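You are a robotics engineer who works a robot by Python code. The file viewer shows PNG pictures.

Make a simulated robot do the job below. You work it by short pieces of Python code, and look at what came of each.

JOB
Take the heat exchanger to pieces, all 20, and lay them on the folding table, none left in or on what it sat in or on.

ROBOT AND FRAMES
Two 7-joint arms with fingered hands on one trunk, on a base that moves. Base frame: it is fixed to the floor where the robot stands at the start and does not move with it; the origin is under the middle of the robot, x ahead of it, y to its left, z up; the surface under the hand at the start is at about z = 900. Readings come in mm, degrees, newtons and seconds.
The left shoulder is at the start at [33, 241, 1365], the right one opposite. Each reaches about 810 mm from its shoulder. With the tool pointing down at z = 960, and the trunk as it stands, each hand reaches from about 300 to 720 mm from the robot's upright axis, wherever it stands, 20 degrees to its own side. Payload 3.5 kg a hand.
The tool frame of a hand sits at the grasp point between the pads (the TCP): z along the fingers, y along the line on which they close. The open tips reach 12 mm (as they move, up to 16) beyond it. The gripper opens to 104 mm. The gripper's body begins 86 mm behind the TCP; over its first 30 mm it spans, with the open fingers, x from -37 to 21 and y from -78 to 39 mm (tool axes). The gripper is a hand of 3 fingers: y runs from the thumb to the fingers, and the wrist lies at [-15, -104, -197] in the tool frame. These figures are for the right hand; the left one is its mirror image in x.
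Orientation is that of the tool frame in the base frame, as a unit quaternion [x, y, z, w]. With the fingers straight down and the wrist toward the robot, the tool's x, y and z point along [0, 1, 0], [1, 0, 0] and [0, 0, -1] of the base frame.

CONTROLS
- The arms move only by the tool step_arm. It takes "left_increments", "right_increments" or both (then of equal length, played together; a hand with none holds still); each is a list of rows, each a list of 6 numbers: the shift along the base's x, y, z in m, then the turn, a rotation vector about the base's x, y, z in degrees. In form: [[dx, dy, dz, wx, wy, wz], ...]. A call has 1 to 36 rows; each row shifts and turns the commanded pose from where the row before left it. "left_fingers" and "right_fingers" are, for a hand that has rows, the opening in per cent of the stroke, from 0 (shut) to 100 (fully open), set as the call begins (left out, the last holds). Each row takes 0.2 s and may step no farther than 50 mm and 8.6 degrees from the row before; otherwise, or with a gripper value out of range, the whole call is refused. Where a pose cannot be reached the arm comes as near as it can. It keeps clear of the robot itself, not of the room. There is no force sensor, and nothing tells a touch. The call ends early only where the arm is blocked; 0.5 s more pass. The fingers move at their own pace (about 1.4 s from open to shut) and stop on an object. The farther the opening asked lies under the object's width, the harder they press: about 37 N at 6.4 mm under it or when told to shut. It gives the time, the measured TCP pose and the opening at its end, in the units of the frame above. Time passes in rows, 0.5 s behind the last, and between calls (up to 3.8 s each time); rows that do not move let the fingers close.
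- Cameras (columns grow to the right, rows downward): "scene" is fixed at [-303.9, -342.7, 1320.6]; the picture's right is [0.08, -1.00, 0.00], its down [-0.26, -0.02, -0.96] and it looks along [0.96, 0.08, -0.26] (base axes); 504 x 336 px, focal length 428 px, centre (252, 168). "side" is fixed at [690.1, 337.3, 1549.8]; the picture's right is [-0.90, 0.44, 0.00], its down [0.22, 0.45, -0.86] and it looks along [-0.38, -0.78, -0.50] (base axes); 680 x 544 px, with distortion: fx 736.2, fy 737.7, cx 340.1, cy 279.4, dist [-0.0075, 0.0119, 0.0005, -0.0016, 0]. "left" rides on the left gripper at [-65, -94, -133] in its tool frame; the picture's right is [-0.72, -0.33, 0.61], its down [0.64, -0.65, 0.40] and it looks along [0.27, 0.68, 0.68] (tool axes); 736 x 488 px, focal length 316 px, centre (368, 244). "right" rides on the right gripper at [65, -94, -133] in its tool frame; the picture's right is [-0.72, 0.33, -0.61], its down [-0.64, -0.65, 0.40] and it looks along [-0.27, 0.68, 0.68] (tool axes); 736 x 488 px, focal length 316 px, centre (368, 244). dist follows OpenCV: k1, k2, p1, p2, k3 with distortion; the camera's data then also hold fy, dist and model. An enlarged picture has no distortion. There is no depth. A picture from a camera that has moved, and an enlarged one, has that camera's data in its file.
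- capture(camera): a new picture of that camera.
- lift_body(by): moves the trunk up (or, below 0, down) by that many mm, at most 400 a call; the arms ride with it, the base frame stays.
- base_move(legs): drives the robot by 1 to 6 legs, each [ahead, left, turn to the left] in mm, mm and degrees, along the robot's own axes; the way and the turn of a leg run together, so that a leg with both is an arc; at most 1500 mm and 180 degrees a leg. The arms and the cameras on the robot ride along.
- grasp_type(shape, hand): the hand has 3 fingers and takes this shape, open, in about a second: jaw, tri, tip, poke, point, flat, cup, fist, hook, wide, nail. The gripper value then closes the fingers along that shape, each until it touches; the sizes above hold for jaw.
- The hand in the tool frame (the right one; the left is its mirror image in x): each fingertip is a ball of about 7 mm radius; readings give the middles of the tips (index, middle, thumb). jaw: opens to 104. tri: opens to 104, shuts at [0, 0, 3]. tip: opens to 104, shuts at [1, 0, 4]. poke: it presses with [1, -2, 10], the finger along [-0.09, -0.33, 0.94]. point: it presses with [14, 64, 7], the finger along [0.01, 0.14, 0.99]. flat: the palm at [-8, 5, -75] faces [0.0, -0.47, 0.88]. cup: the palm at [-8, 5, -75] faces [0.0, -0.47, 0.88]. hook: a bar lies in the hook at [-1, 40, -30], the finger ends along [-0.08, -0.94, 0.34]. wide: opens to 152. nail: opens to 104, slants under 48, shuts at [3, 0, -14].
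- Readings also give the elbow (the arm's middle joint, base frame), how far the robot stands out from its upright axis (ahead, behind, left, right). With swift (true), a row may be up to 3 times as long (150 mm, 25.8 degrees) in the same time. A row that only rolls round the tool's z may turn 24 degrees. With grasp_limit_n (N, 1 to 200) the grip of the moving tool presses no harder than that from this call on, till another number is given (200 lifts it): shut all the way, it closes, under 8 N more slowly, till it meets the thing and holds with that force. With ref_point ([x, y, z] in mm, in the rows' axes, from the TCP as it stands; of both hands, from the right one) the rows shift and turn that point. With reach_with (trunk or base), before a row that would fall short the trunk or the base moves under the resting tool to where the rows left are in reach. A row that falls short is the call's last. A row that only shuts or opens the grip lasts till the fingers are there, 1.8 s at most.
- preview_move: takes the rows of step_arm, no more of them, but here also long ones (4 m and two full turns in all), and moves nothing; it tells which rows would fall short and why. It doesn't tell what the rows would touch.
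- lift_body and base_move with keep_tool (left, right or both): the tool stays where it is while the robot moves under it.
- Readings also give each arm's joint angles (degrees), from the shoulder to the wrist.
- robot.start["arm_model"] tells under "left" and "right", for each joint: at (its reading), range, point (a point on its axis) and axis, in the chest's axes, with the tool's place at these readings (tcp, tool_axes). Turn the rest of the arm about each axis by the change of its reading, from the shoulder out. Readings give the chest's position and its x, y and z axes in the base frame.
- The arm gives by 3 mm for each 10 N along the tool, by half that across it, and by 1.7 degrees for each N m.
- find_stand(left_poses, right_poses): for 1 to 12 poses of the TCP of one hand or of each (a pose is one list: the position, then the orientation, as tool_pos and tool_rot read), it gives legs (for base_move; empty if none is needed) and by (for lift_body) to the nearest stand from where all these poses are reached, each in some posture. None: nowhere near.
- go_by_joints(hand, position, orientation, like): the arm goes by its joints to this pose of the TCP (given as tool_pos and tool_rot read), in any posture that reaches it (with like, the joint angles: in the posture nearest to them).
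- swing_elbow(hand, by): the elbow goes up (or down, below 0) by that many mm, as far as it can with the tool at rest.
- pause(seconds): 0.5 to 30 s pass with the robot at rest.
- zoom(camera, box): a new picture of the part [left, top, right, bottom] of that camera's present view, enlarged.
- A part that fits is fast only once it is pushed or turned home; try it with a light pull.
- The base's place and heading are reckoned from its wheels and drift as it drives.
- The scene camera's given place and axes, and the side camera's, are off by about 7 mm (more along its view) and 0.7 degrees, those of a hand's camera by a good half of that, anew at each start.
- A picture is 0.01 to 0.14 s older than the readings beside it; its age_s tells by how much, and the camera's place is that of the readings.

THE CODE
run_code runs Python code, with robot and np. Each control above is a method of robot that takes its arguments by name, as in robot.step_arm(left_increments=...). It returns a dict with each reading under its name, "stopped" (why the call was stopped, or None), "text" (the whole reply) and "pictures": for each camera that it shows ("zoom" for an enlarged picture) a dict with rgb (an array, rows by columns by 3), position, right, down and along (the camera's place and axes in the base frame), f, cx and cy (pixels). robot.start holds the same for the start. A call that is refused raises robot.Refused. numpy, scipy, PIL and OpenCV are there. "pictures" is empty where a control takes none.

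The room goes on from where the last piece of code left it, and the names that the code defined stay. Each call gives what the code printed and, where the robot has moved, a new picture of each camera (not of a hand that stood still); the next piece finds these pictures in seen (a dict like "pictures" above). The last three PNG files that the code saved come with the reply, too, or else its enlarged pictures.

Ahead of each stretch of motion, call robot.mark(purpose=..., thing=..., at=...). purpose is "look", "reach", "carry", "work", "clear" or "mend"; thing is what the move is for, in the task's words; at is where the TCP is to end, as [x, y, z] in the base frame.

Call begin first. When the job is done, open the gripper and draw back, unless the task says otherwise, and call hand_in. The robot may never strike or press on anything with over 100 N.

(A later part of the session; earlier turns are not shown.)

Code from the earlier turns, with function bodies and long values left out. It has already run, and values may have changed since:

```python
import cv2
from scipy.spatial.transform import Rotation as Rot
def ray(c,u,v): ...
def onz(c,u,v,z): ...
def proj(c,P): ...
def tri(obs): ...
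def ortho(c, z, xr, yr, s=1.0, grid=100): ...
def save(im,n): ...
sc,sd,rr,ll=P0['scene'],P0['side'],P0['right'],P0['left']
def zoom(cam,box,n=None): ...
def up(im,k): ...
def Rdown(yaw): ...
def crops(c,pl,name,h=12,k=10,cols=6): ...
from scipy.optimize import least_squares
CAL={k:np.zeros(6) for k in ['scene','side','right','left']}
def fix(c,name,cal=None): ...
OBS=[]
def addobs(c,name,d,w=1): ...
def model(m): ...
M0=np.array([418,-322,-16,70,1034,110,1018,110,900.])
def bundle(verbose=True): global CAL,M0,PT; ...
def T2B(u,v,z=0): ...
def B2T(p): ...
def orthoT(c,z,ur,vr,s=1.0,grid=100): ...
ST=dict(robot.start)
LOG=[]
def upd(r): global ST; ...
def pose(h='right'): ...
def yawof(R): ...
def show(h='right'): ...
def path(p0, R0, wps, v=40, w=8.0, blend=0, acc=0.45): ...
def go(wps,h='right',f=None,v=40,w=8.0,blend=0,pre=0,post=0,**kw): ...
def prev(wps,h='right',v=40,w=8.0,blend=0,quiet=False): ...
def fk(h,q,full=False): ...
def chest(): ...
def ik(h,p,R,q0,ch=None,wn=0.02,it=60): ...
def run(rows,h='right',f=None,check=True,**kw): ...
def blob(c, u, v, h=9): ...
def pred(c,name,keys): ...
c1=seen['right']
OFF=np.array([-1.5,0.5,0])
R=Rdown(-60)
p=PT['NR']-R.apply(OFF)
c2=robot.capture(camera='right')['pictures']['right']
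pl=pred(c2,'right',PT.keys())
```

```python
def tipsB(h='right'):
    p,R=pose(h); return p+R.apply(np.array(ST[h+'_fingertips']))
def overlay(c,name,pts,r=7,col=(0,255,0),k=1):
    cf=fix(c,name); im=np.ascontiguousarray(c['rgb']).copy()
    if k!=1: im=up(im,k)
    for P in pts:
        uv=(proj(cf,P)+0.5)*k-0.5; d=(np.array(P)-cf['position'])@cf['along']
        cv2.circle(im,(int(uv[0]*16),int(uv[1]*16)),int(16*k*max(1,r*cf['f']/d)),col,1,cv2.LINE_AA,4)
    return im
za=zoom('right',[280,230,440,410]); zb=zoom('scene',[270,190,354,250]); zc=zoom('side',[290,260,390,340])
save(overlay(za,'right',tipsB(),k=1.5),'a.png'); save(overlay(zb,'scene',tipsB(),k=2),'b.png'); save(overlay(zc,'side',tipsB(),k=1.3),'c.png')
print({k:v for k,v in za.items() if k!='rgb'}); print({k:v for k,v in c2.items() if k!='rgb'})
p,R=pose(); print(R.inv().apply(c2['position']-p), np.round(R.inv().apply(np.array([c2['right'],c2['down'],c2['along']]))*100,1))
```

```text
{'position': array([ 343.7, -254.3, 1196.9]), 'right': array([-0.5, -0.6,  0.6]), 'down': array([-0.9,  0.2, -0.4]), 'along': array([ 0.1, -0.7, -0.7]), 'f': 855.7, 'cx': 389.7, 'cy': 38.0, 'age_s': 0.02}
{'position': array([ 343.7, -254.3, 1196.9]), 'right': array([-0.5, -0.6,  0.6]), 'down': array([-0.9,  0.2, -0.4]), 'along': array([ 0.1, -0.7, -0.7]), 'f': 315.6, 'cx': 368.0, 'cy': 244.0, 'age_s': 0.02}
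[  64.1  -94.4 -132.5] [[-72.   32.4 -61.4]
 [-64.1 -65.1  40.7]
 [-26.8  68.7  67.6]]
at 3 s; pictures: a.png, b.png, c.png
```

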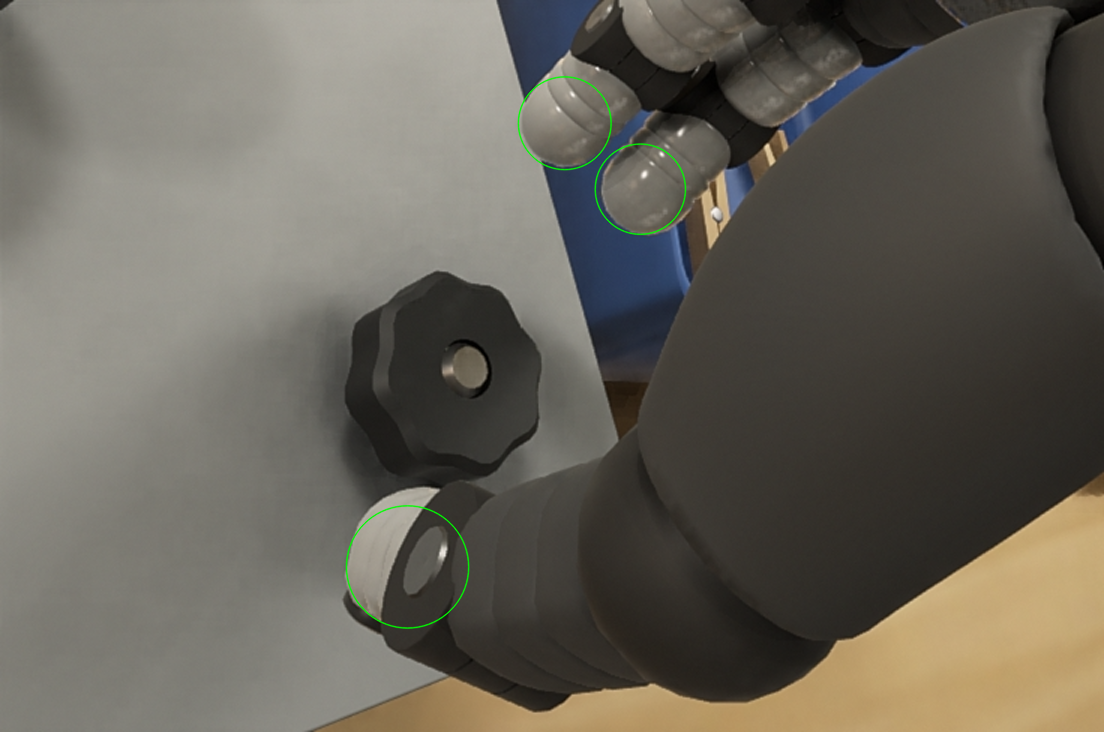

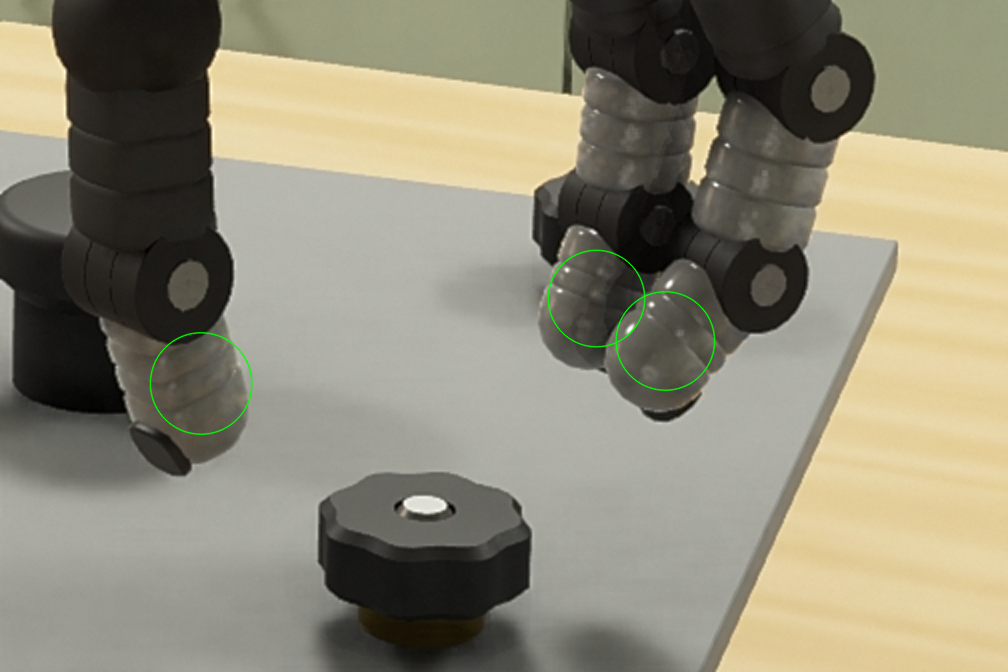

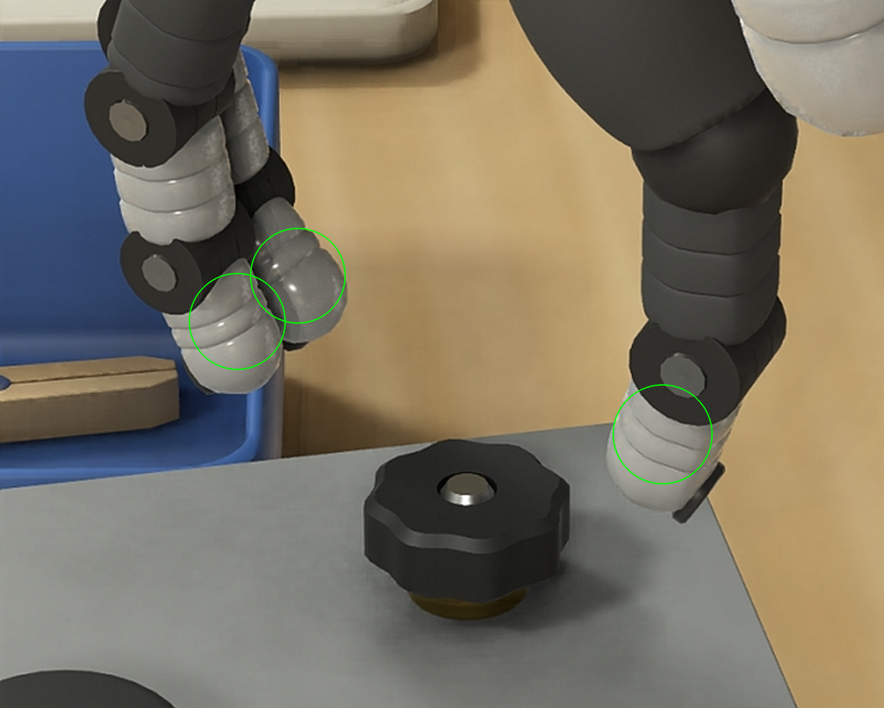

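```python
KN=[]  # known points
tp=tipsB()
def addkn(c,name,P,u,v,sig): KN.append((c,name,np.array(P,float),u,v,sig))
z2=lambda u,v,k:((u+0.5)/k-0.5,(v+0.5)/k-0.5)
addkn(za,'right',tp[0],*z2(565,121,1.5),3); addkn(za,'right',tp[1],*z2(645,190,1.5),3)
addkn(zb,'scene',tp[0],*z2(589,319,2),3); addkn(zb,'scene',tp[1],*z2(657,362,2),3); addkn(zb,'scene',tp[2],*z2(196,410,2),4)
addkn(zc,'side',tp[0],*z2(232,345,1.3),4); addkn(zc,'side',tp[1],*z2(300,294,1.3),4); addkn(zc,'side',tp[2],*z2(657,460,1.3),5)
addobs(c2,'right',dict(NR=(339.4,319.7),FR=(292.6,131.1),lidFR=(315.1,119),c4=(124.7,22)))
def bundle(verbose=True):
    global CAL,M0,PT,NU
    names=list(CAL); mk=model(M0)
    free=sorted({o[2] for o in OBS if o[2] not in mk})
    free=[f for f in free if sum(o[2]==f for o in OBS)>1]
    pics=[]
    for o in OBS:
        if o[1] in('right','left') and id(o[0]) not in pics: pics.append(id(o[0]))
    nb=33+3*len(free)
    x0=np.concatenate([CAL[n] for n in names]+[M0]+[tri([(fix(o[0],o[1]),o[3],o[4]) for o in OBS if o[2]==f])[0] for f in free]+[np.zeros(6*len(pics))])
    def un(x):
        cal={n:x[6*i:6*i+6] for i,n in enumerate(names)}; pt=model(x[24:33])
        for i,f in enumerate(free): pt[f]=x[33+3*i:36+3*i]
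        return cal,pt,x[nb:].reshape(-1,6)
    def res(x):
        cal,pt,nu=un(x); r=[]; cache={}
        for c,n,k,u,v,w in OBS:
            if id(c) not in cache:
                cache[id(c)]=fix(c,n,{n:cal[n]+(nu[pics.index(id(c))] if id(c) in pics else 0)})
            if k in pt: r+=list((proj(cache[id(c)],pt[k])-[u,v])*w/0.5)
        for c,n,P,u,v,sg in KN: r+=list((proj(fix(c,n,cal),P)-[u,v])/sg)
        for n in names:
            s=(4,0.4) if n in('scene','side') else (2.3,0.25)
            r+=list(cal[n][:3]/s[0])+list(cal[n][3:]/s[1])
        r+=list((nu/np.array([.7,.7,.7,.2,.2,.2])).ravel())
        cz=[pt[f][2] for f in free if f[0]=='c']
        r+=list((np.array(cz)-np.mean(cz))/1.0)
        return np.array(r)
    s=least_squares(res,x0,loss='soft_l1',f_scale=2)
    CAL,PT,NU=un(s.x); M0=s.x[24:33]
    sdv=np.sqrt(np.diag(np.linalg.inv(s.jac.T@s.jac)))
    if verbose:
        print('rms',np.sqrt(np.mean(s.fun**2))); print({k:np.round(v,2).tolist() for k,v in CAL.items()}); print('model',np.round(M0,2).tolist(),'sd',sdv[24:33])
        print({f:PT[f].round(1).tolist() for f in free+['NL','NR','FL','FR']}); print(np.round(NU,2).tolist())
bundle()
print('NR from this picture',onz(fix(c2,'right'),339.4,319.7,M0[4]))
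# nut size
cf=fix(zc,'side'); 
for u,v in [(365,508),(569,492)]: print(onz(cf,*z2(u,v,1.3),M0[4]-2))
cf=fix(zb,'scene')
for u,v in [(319,515),(530,533)]: print(onz(cf,*z2(u,v,2),M0[4]-2))
for z in range(1020,1044,2): print(z,(proj(cf,PT['NR']*[1,1,0]+[-16,0,z])+.5)*2, (proj(cf,PT['NR']*[1,1,0]+[-9,0,z])+.5)*2)
```

```text
rms 0.5224220095166202
{'scene': [-0.87, 3.1, 8.76, 0.45, -0.12, -0.03], 'side': [2.76, -2.09, -2.23, 0.18, 0.15, 0.29], 'right': [2.45, 0.36, 1.6, 0.29, 0.16, 0.05], 'left': [-1.93, 0.93, 0.33, 0.12, -0.04, 0.03]}
model [416.15, -321.91, -15.41, 69.1, 1041.93, 108.95, 1023.59, 115.02, 904.5] sd [0.5 0.5 0.2 0.2 0.5 0.4 0.5 0.4 0.9]
{'c1': [688.7, 8.7, 903.2], 'c2': [922.1, -156.7, 902.7], 'c3': [806.5, -230.1, 902.7], 'c4': [709.9, -392.6, 903.3], 'c5': [817.4, -466.0, 902.7], 'NL': [367.9, -236.9, 1041.9], 'NR': [331.2, -370.2, 1041.9], 'FL': [501.1, -273.7, 1041.9], 'FR': [464.4, -406.9, 1041.9]}
[[0.23, 0.06, 0.64, 0.04, 0.14, 0.0], [-0.17, 0.08, 0.03, 0.08, -0.03, 0.02], [1.34, 0.07, -0.39, 0.12, 0.24, 0.02], [-0.53, 0.33, -0.14, -0.12, -0.1, 0.0]]
NR from this picture [ 331.5 -371.6 1041.9]
[ 345.5 -374.5 1039.9]
[ 317.2 -365.  1039.9]
[ 330.4 -355.3 1039.9]
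[ 326.8 -384.5 1039.9]
1020 [425.4 698.1] [423.8 675.8]
1022 [425.9 684.8] [424.3 662.6]
1024 [426.3 671.5] [424.7 649.4]
1026 [426.8 658.2] [425.2 636.2]
1028 [427.3 644.8] [425.6 623. ]
1030 [427.7 631.5] [426.1 609.8]
1032 [428.2 618.1] [426.5 596.5]
1034 [428.6 604.7] [427.  583.3]
1036 [429.1 591.3] [427.4 570. ]
1038 [429.6 577.9] [427.9 556.6]
1040 [430.  564.4] [428.3 543.3]
1042 [430.5 550.9] [428.8 529.9]
at 3 s; pictures: none, as the robot has not moved
```

```python
R=Rdown(-60); p=np.array([331.3,-371.0,1039.5])-R.apply(OFF)
go([(p,R)],v=15); show()
r=run([[0]*6],f=0,grasp_limit_n=20); show(); print(r['text'])
za=zoom('right',[280,230,440,410],'a.png'); zb=zoom('scene',[270,200,354,260],'b.png')
```

```text
right t 4.1 p [ 329.2 -369.1 1040.5] T [ -71.3  -68.6 1040.5] yaw -60.6 z [ -0.1  -0.4 -57.3] open 52.9 tips [[5.6, 34.0, 3.3], [-10.9, 34.6, 4.0], [-0.6, -35.1, 2.6]] q [11.5, 60.3, -30.1, 136.4, 20.3, -112.0, 104.3] elb [84.5, -495.0, 1209.5]
right t 6.3 p [ 329.5 -369.3 1040.3] T [ -70.9  -68.7 1040.3] yaw -60.3 z [ -0.1  -0.4 -57.3] open 24.0 tips [[5.8, 17.6, 3.7], [-12.5, 17.2, 3.0], [0.4, -18.7, 1.2]] q [11.5, 60.4, -30.1, 136.4, 20.3, -111.9, 104.3] elb [83.6, -498.0, 1210.6]
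clock: 6.3
left_tool_pos: [529.7, -27.0, 1322.5]
left_tool_rot: [0.707, 0.707, 0.0, 0.0]
left_opening: 103.7
left_shape: jaw
left_fingertips: [[-5.5, 56.7, 2.6], [11.2, 58.9, 3.6], [0.3, -58.6, 2.0]]
left_joint angles: [82.7, -8.3, -42.6, 76.3, 25.2, -113.2, 48.2]
left_elbow: [328.4, 178.6, 1338.4]
right_tool_pos: [329.5, -369.3, 1040.3]
right_tool_rot: [0.967, 0.256, -0.002, 0.003]
right_opening: 24.0
right_shape: jaw
right_fingertips: [[5.8, 17.6, 3.7], [-12.5, 17.2, 3.0], [0.4, -18.7, 1.2]]
right_joint angles: [11.5, 60.4, -30.1, 136.4, 20.3, -111.9, 104.3]
right_elbow: [83.6, -498.0, 1210.6]
right joints allow a turn about the tool's z of: [10.0, -360.0]
trunk travel left (down, up): [-459.0, 295.0]
robot x, y, heading: [0.6, 0.3, -0.2]
stands out: [606.0, 240.0, 300.0, 570.0]
chest position: [12.3, 0.1, 1365.5]
chest axes: [[0.9994, 0.0, -0.0356], [0.0, 1.0, 0.0], [0.0356, 0.0, 0.9994]]
at 6 s; pictures: scene, right, side, a.png, b.png
```

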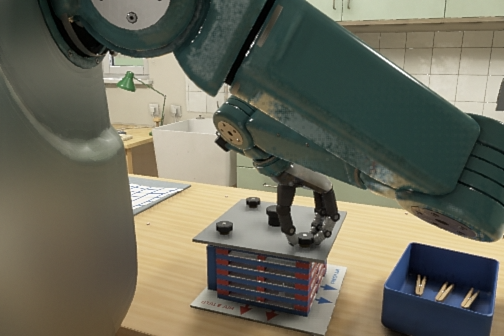

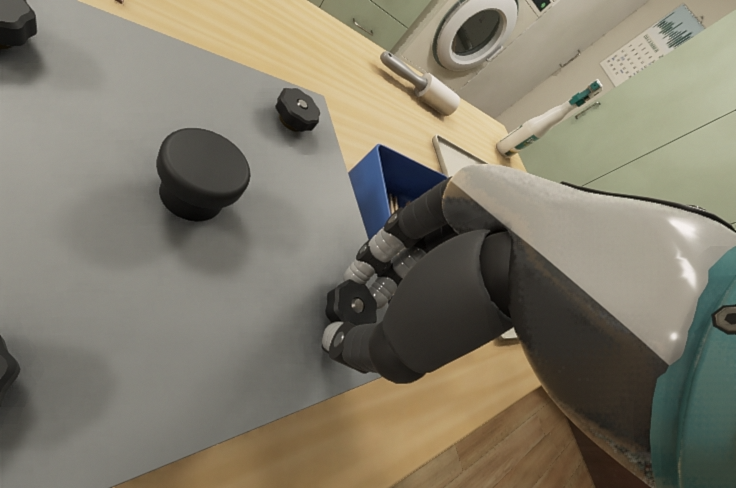

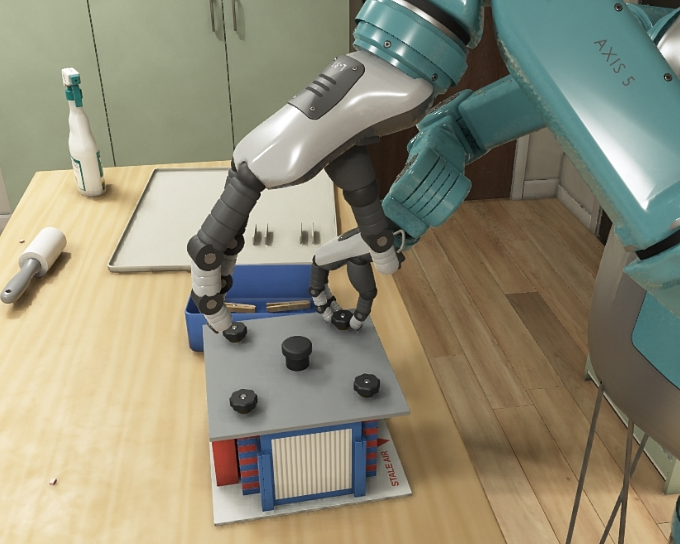

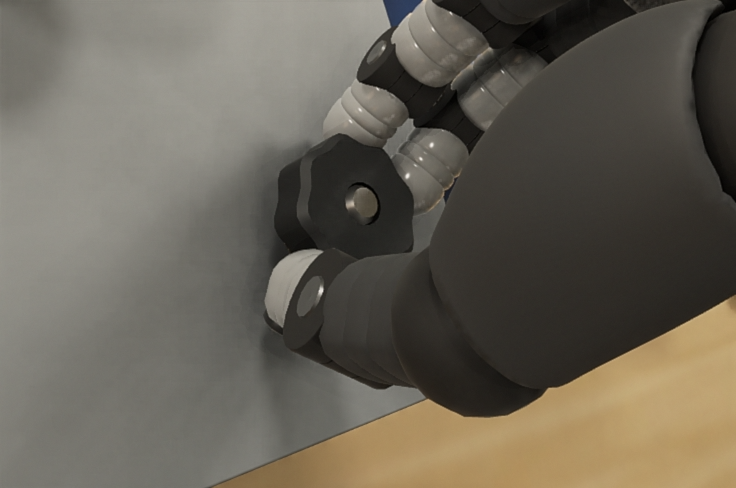

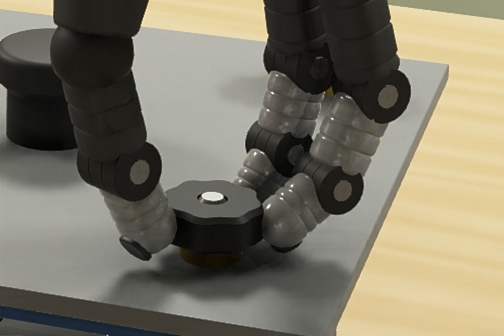

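```python
s=onz(fix(za,'right'),363.5,203.5,M0[4]); p,R=pose()
print(s,R.inv().apply(s-p))
t=np.array(ST['right_fingertips'])[:,:2]
A=2*(t[1:]-t[0]); b=(t[1:]**2).sum(1)-(t[0]**2).sum(); c=np.linalg.solve(A,b); print(c,np.linalg.norm(t-c,axis=1))
for A in (240,260,280):
    prev([(p,[0,0,A])],w=12)
```

```text
[ 331.6 -370.2 1041.9] [ 1.4  1.8 -1.6]
[-3.   0.4] [19.4 19.4 19.4]
22 every row is in reach
23 every row is in reach
25 every row is in reach
at 6 s; pictures: scene, side
```

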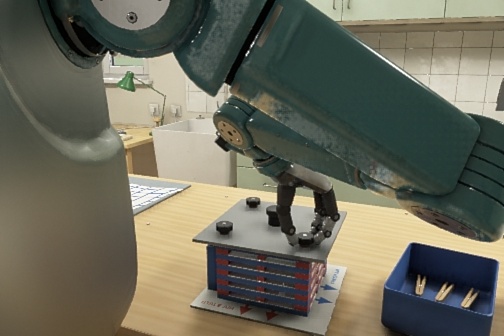

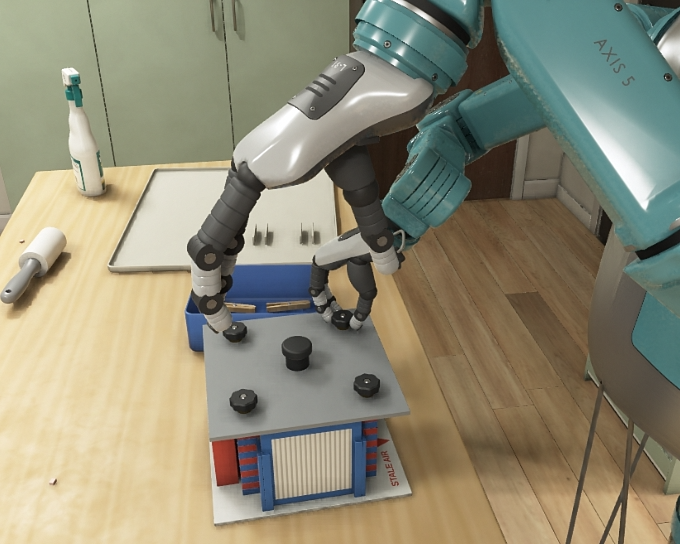

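```python
def turn(c,A,dz=0,w=12,h='right',f=None,**kw):
    p,R=pose(h); n=1; acc=0.45; T=abs(A)/w
    while True:
        sp=np.array([min(1,acc*(i+1),acc*(n-i)) for i in range(n)])
        if sp.sum()>=T-1e-9: break
        n+=1
    sp=sp/sp.sum()
    rows=[[0,0,dz*s/1000,0,0,A*s] for s in sp]
    return run(rows,h,f,ref_point=[float(c[0]),float(c[1]),0.],**kw)
robot.mark(purpose='work',thing='near right nut: unscrew',at=[331.,-370.,1041.])
turn([1.5,-1.0],120,dz=0.5,w=10); show()
za=zoom('right',[280,230,440,410],'a.png'); zb=zoom('scene',[270,200,354,260],'b.png'); zc=zoom('side',[290,270,390,350],'c.png')
```

```text
right t 9.5 p [ 332.2 -372.5 1040.6] T [ -67.5  -71.1 1040.6] yaw 60.1 z [  0.4   0.5 -57.3] open 19.3 tips [[7.0, 17.7, 3.7], [-11.1, 14.9, 3.7], [0.6, -18.6, 3.0]] q [-33.8, 122.0, -16.0, 112.6, 13.2, 22.1, 56.9] elb [144.7, -500.0, 1473.9]
at 9 s; pictures: scene, right, side, a.png, b.png, c.png
```

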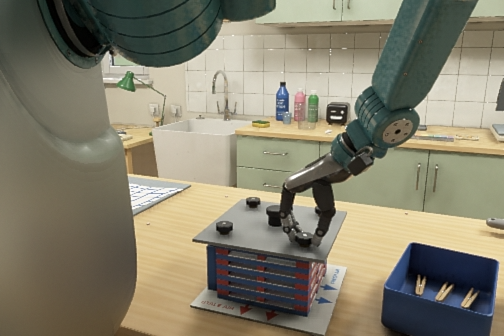

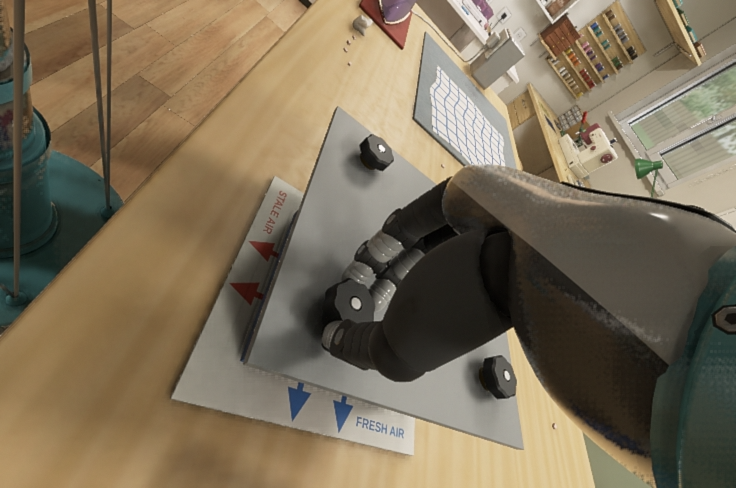

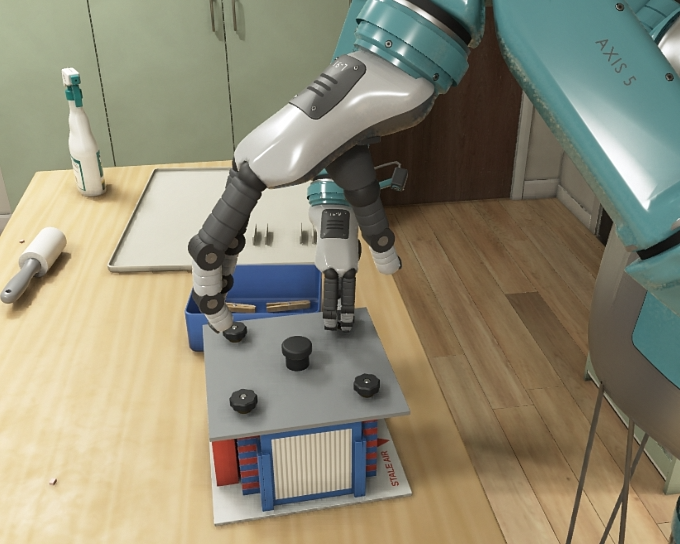

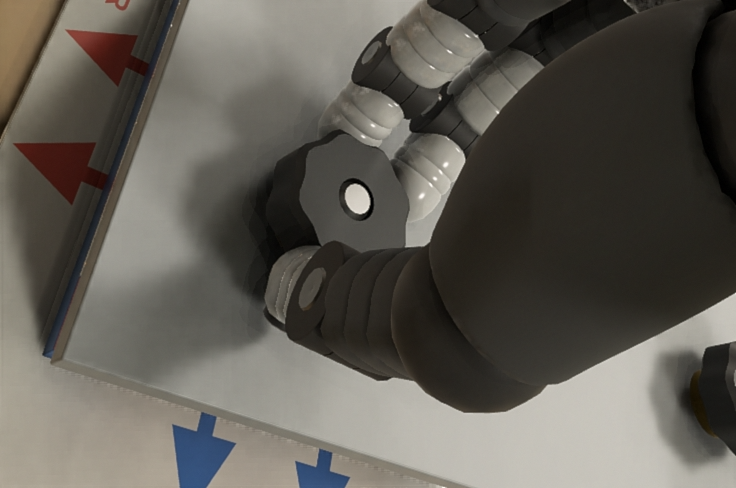

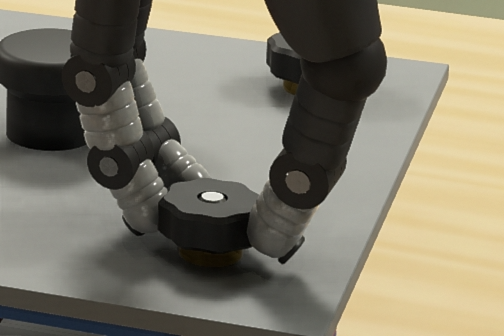

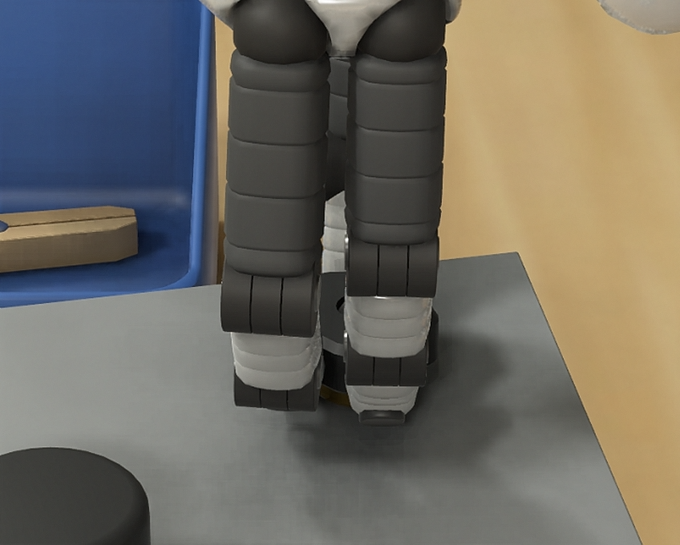

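```python
c3=seen['right']; zs0=zb
def studnow(z,c=None,guess=None):
    c=c or robot.capture(camera='right')['pictures']['right']
    return c
p,R=pose(); s=onz(fix(za,'right'),357,198,M0[4]); print(s,R.inv().apply(s-p))
turn(np.array([331.4,-370.6])-p[:2],150,dz=0.7,w=14); show()
za=zoom('right',[280,230,440,410],'a.png'); zb=zoom('scene',[270,200,354,260],'b.png'); zc=zoom('side',[290,270,390,350],'c.png')
```

```text
[ 330.6 -370.1 1041.9] [ 2.6  1.3 -1.3]
right t 12.4 p [ 330.7 -368.5 1040.3] T [ -70.   -67.6 1040.3] yaw -150.2 z [ -0.3   0.  -57.3] open 19.4 tips [[6.0, 18.0, 5.0], [-11.1, 14.9, 3.7], [-0.3, -17.8, 3.0]] q [-62.7, 141.6, 25.5, 102.7, -65.0, 76.9, 10.5] elb [270.3, -420.2, 1441.4]
at 12 s; pictures: scene, right, side, a.png, b.png, c.png
```

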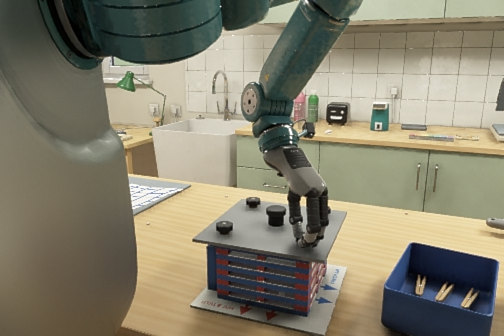

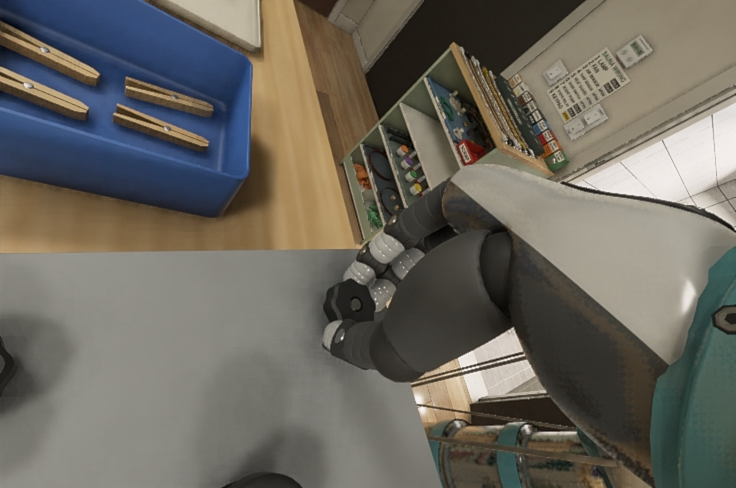

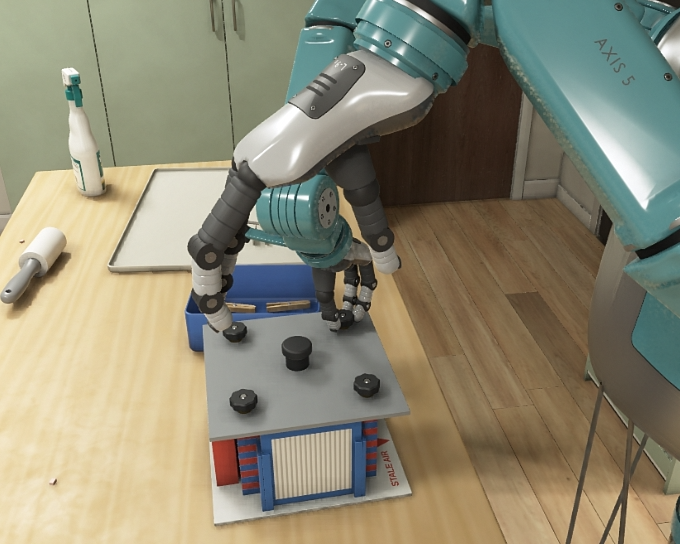

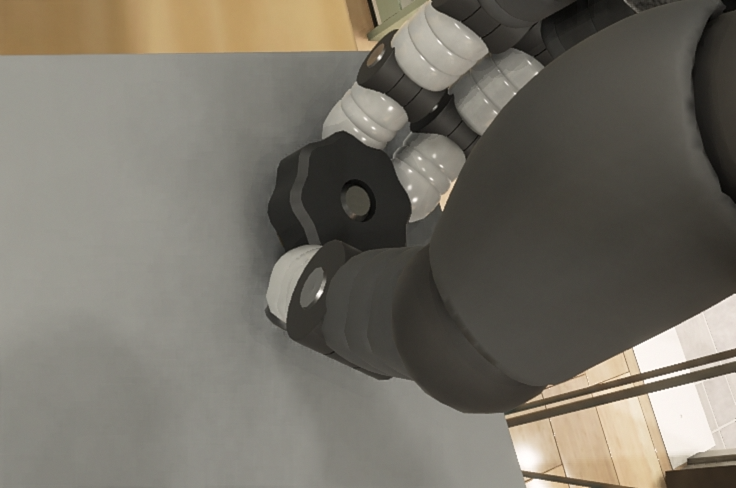

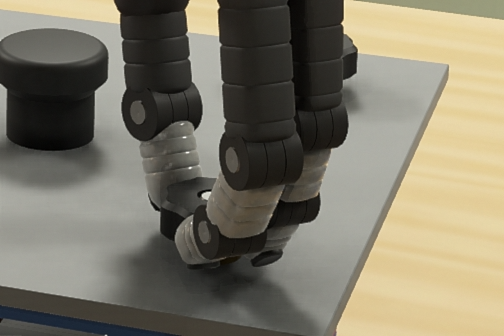

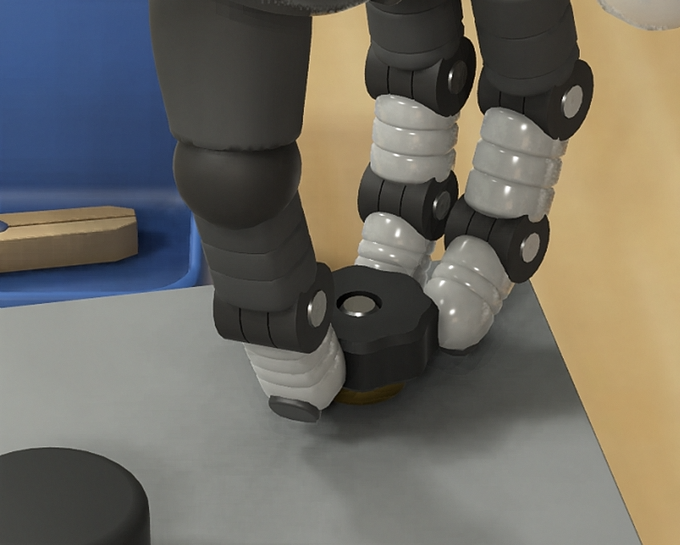

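```python
OFF=np.array([0.5,1.0,0])
def prof(T,acc=0.45):
    n=1
    while True:
        sp=np.array([min(1,acc*(i+1),acc*(n-i)) for i in range(n)])
        if sp.sum()>=T-1e-9: return sp/sp.sum()
        n+=1
def rollback(stud,z,A,w=20,f=46):
    p,R=pose(); y1=yawof(R)-A; tgt=np.array([stud[0],stud[1],z])-Rdown(y1).apply(OFF)
    sp=prof(abs(A)/w); d=(tgt-p)/1000
    ax=R.as_matrix()[:,2]
    # pure roll rows; the small shift goes into the row in which the fingers open
    rows=[[0]*6]+[[0,0,0,0,0,-A*s] for s in sp]+[list(d)+[0,0,0]]
    return run(rows,f=f)
def stroke(stud,A,dz,w=16,lim=20):
    p,R=pose(); c=np.array(stud[:2])-p[:2]; sp=prof(abs(A)/w)
    rows=[[0]*6]+[[0,0,dz*s/1000,0,0,A*s] for s in sp]
    return run(rows,f=0,ref_point=[float(c[0]),float(c[1]),0.],grasp_limit_n=lim)
STUD={'NR':np.array([331.2,-370.4])}
rollback(STUD['NR'],1040.5,270); show()
zb=zoom('scene',[270,200,354,260],'b.png')
```

```text
right t 17.3 p [ 330.5 -371.1 1041.5] T [ -69.5  -70.2 1041.5] yaw -60.3 z [  0.1  -0.1 -57.3] open 47.3 tips [[5.8, 30.7, 3.8], [-10.3, 30.5, 4.3], [-0.6, -32.3, 3.1]] q [-58.2, 125.3, 21.3, 136.7, 44.6, -79.6, 151.0] elb [208.1, -481.5, 1433.5]
at 17 s; pictures: scene, right, side, b.png
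```

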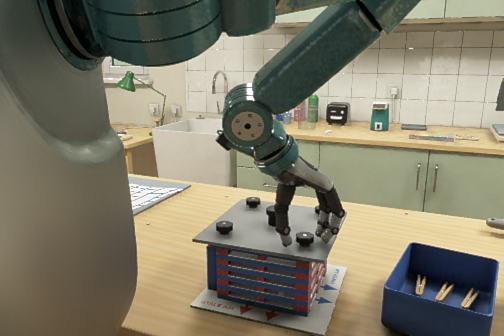

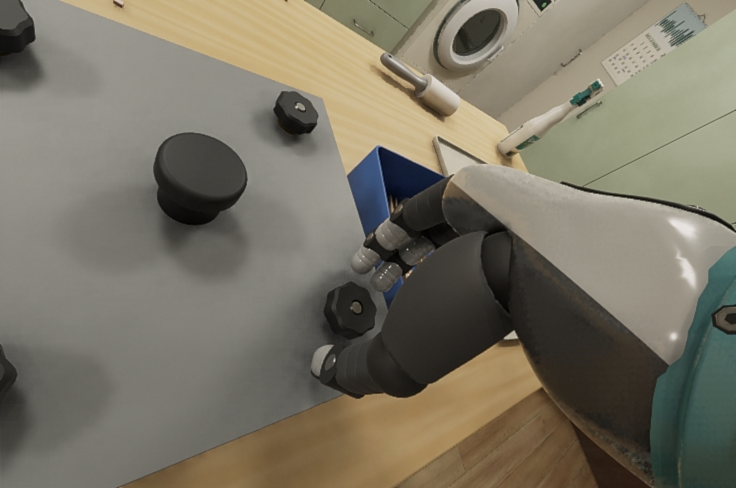

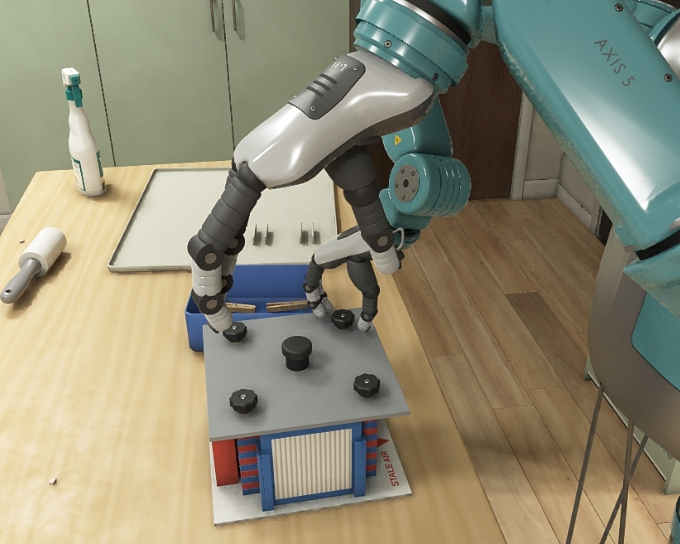

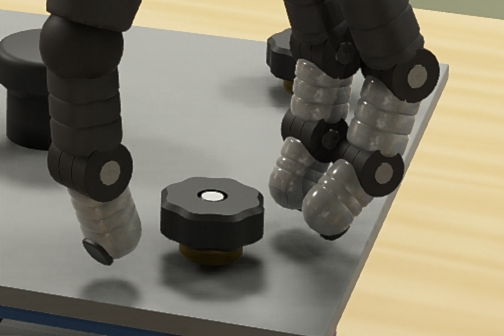

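```python
stroke(STUD['NR'],270,3.0); show()
za=zoom('right',[280,230,440,410],'a.png'); zc=zoom('side',[290,270,390,350],'c.png')
```

```text
right t 23.0 p [ 330.3 -368.7 1043.3] T [ -70.3  -67.9 1043.3] yaw -150.0 z [ -0.2  -0.  -57.3] open 19.5 tips [[6.7, 17.3, 3.7], [-11.1, 15.9, 4.1], [1.2, -18.1, 3.6]] q [-62.7, 141.9, 25.0, 102.8, -64.9, 76.3, 10.2] elb [264.1, -416.0, 1446.9]
at 23 s; pictures: scene, right, side, a.png, c.png
```

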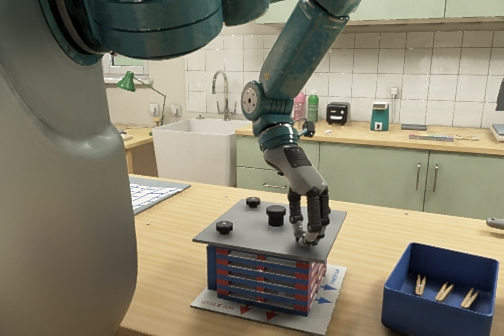

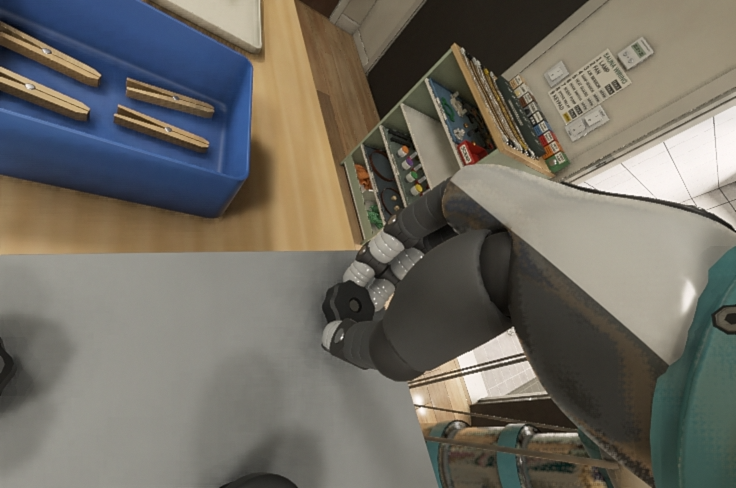

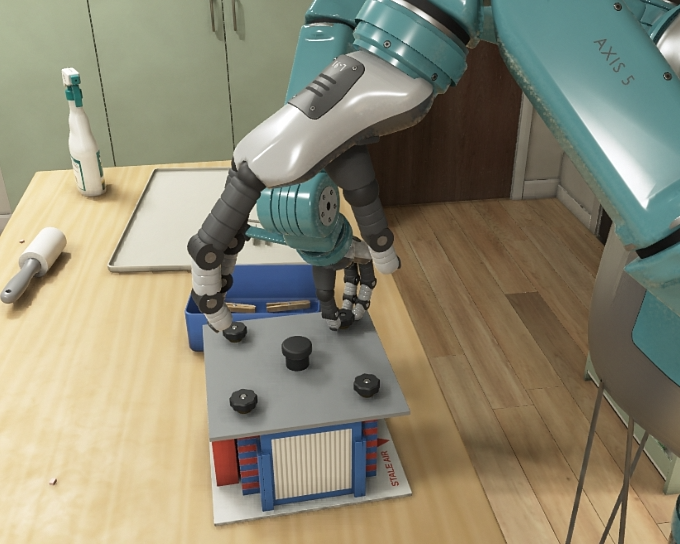

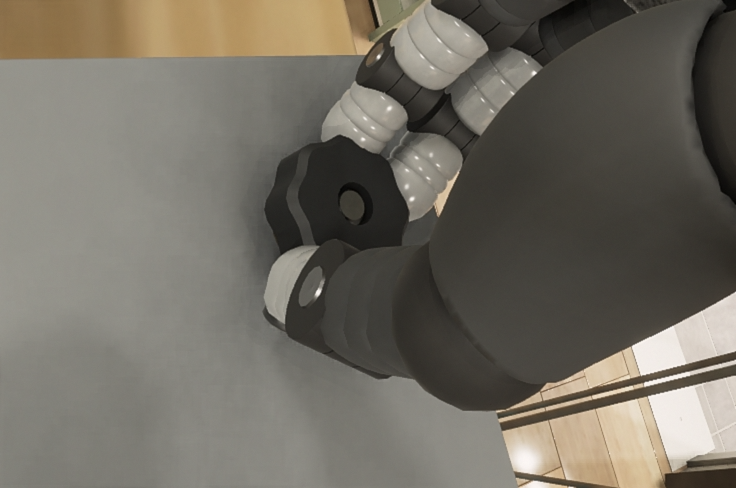

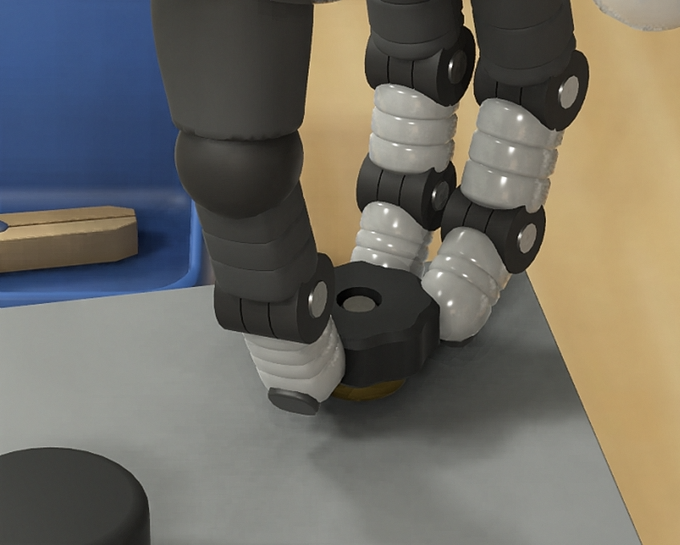

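```python
STRIP=[zc['rgb'][220:440,260:480].copy()]
def look_nut():
    zc=zoom('side',[290,270,390,350]); STRIP.append(zc['rgb'][220:440,260:480].copy())
    im=np.hstack(STRIP[-5:]); im=np.ascontiguousarray(up(im,1.3))
    im=(255*(im/255.)**0.6).astype(np.uint8)
    for y in range(0,im.shape[0],28): im[y,::4]=(0,255,0)
    save(im,'c.png')
rollback(STUD['NR'],1041.3,270); stroke(STUD['NR'],270,3.0); show(); look_nut()
```

```text
right t 33.6 p [ 332.2 -370.8 1045.1] T [ -67.9  -69.4 1045.1] yaw -150.2 z [ -0.6  -0.1 -57.3] open 17.6 tips [[7.3, 16.7, 4.3], [-10.9, 16.1, 3.9], [-1.5, -17.9, 2.7]] q [-62.4, 142.0, 24.9, 102.3, -64.1, 77.2, 9.6] elb [267.3, -412.8, 1447.4]
at 34 s; pictures: scene, side, c.png
```

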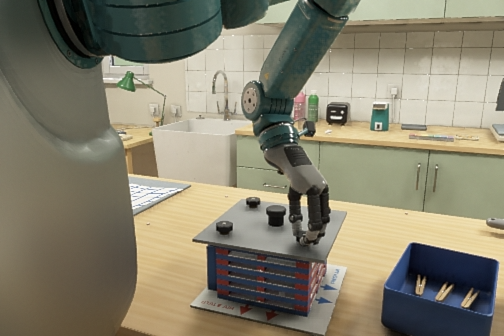

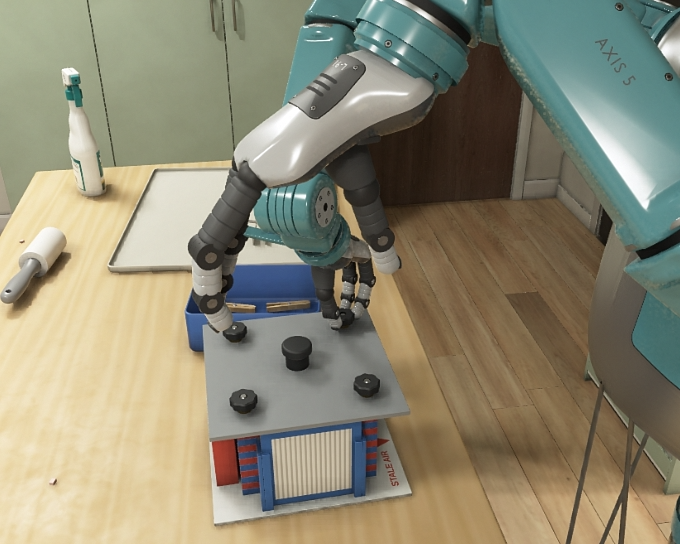

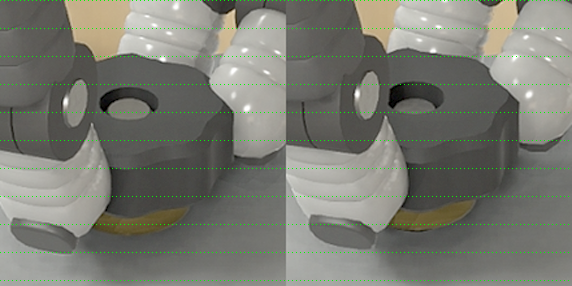

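```python
def shift(a,b,u,v,h=10,s=8):
    g=lambda im:cv2.cvtColor(np.ascontiguousarray(im),cv2.COLOR_RGB2GRAY).astype(np.float32)
    t=up(g(a)[v-h:v+h,u-h:u+h],4); w=up(g(b)[v-h-s:v+h+s,u-h-s:u+h+s],4)
    m=cv2.matchTemplate(w,t,cv2.TM_CCOEFF_NORMED); _,mx,_,l=cv2.minMaxLoc(m)
    return (l[0]/4-s,l[1]/4-s,round(mx,2))
def baseshift():
    c=robot.capture(camera='side')['pictures']['side']; d=robot.capture(camera='scene')['pictures']['scene']
    print('base shift px',shift(sd['rgb'],c['rgb'],214,523),shift(sd['rgb'],c['rgb'],411,492),shift(sc['rgb'],d['rgb'],191,304),shift(sc['rgb'],d['rgb'],344,268))
baseshift()
rollback(STUD['NR'],1042.2,270); stroke(STUD['NR'],270,3.0); show(); baseshift(); look_nut()
```

```text
base shift px (0.0, 0.0, 1.0) (0.0, 0.0, 1.0) (0.0, 0.0, 1.0) (0.0, 0.0, 1.0)
right t 44.2 p [ 334.1 -372.  1044.8] T [ -65.8  -70.1 1044.8] yaw -150.5 z [ -0.3   0.  -57.3] open 20.7 tips [[5.1, 16.7, 4.0], [-11.5, 16.8, 3.9], [-0.2, -19.1, 1.8]] q [-62.0, 141.6, 24.6, 102.1, -64.1, 77.0, 9.3] elb [264.2, -421.3, 1448.7]
base shift px (0.0, 0.0, 1.0) (0.0, 0.0, 0.99) (0.0, 0.0, 1.0) (0.0, 0.0, 0.99)
at 44 s; pictures: scene, right, side, c.png
```

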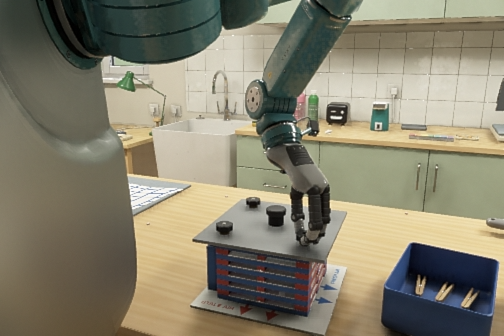

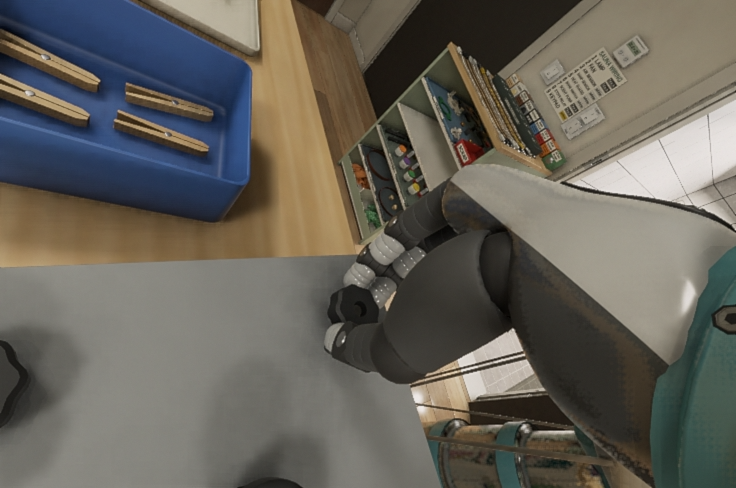

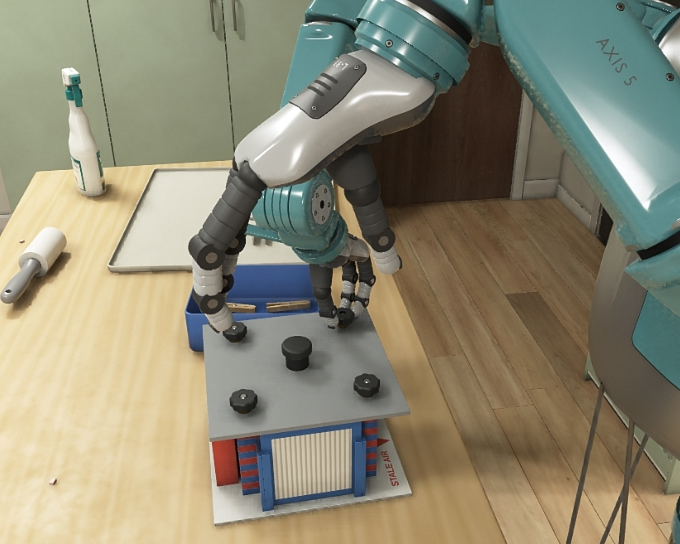

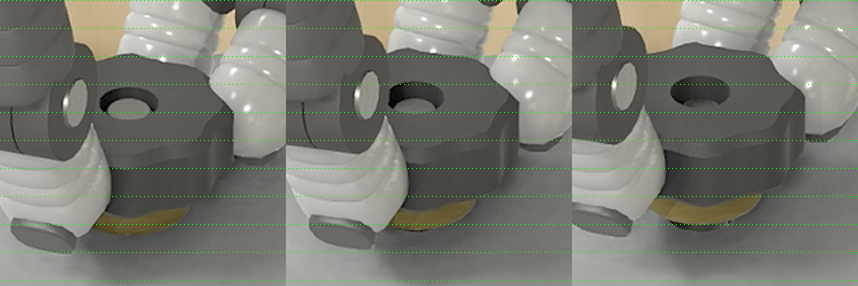

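```python
for r in LOG: print(r['clock'],r['right_tool_pos'],round(yawof(Rot.from_quat(r['right_tool_rot'])),1),r['right_opening'])
def cmdoff(h='right',N=10):
    p,R=pose(h); t=tipsB(h); o=[]
    for i in range(N):
        d=np.array([i/N,((i*3)%N)/N,((i*7)%N)/N])
        r=robot.preview_move(**{h+'_increments':[list(d/1000)+[0,0,0]]})
        o.append((np.array(r[h+' fingertips at the last pose, as now bent (base frame)'])-d-t))
    return np.mean(o,0)
print(cmdoff())
```

```text
1.5 [333.3, -390.5, 1126.8] -26.4 51.3
3.2 [335.2, -367.4, 1063.8] -59.9 52.9
4.1 [329.2, -369.1, 1040.5] -60.6 52.9
6.3 [329.5, -369.3, 1040.3] -60.3 24.0
9.5 [332.2, -372.5, 1040.6] 60.1 19.3
12.4 [330.7, -368.5, 1040.3] -150.2 19.4
17.3 [330.5, -371.1, 1041.5] -60.3 47.3
23.0 [330.3, -368.7, 1043.3] -150.0 19.5
27.8 [329.6, -369.6, 1043.1] -60.5 46.4
33.6 [332.2, -370.8, 1045.1] -150.2 17.6
38.4 [331.5, -366.7, 1041.7] -60.7 48.3
44.2 [334.1, -372.0, 1044.8] -150.5 20.7
[[ 0.6 -0.2  2. ]
 [ 1.  -0.7  1.9]
 [ 0.4  0.6  1.8]]
at 44 s; pictures: scene, side
```

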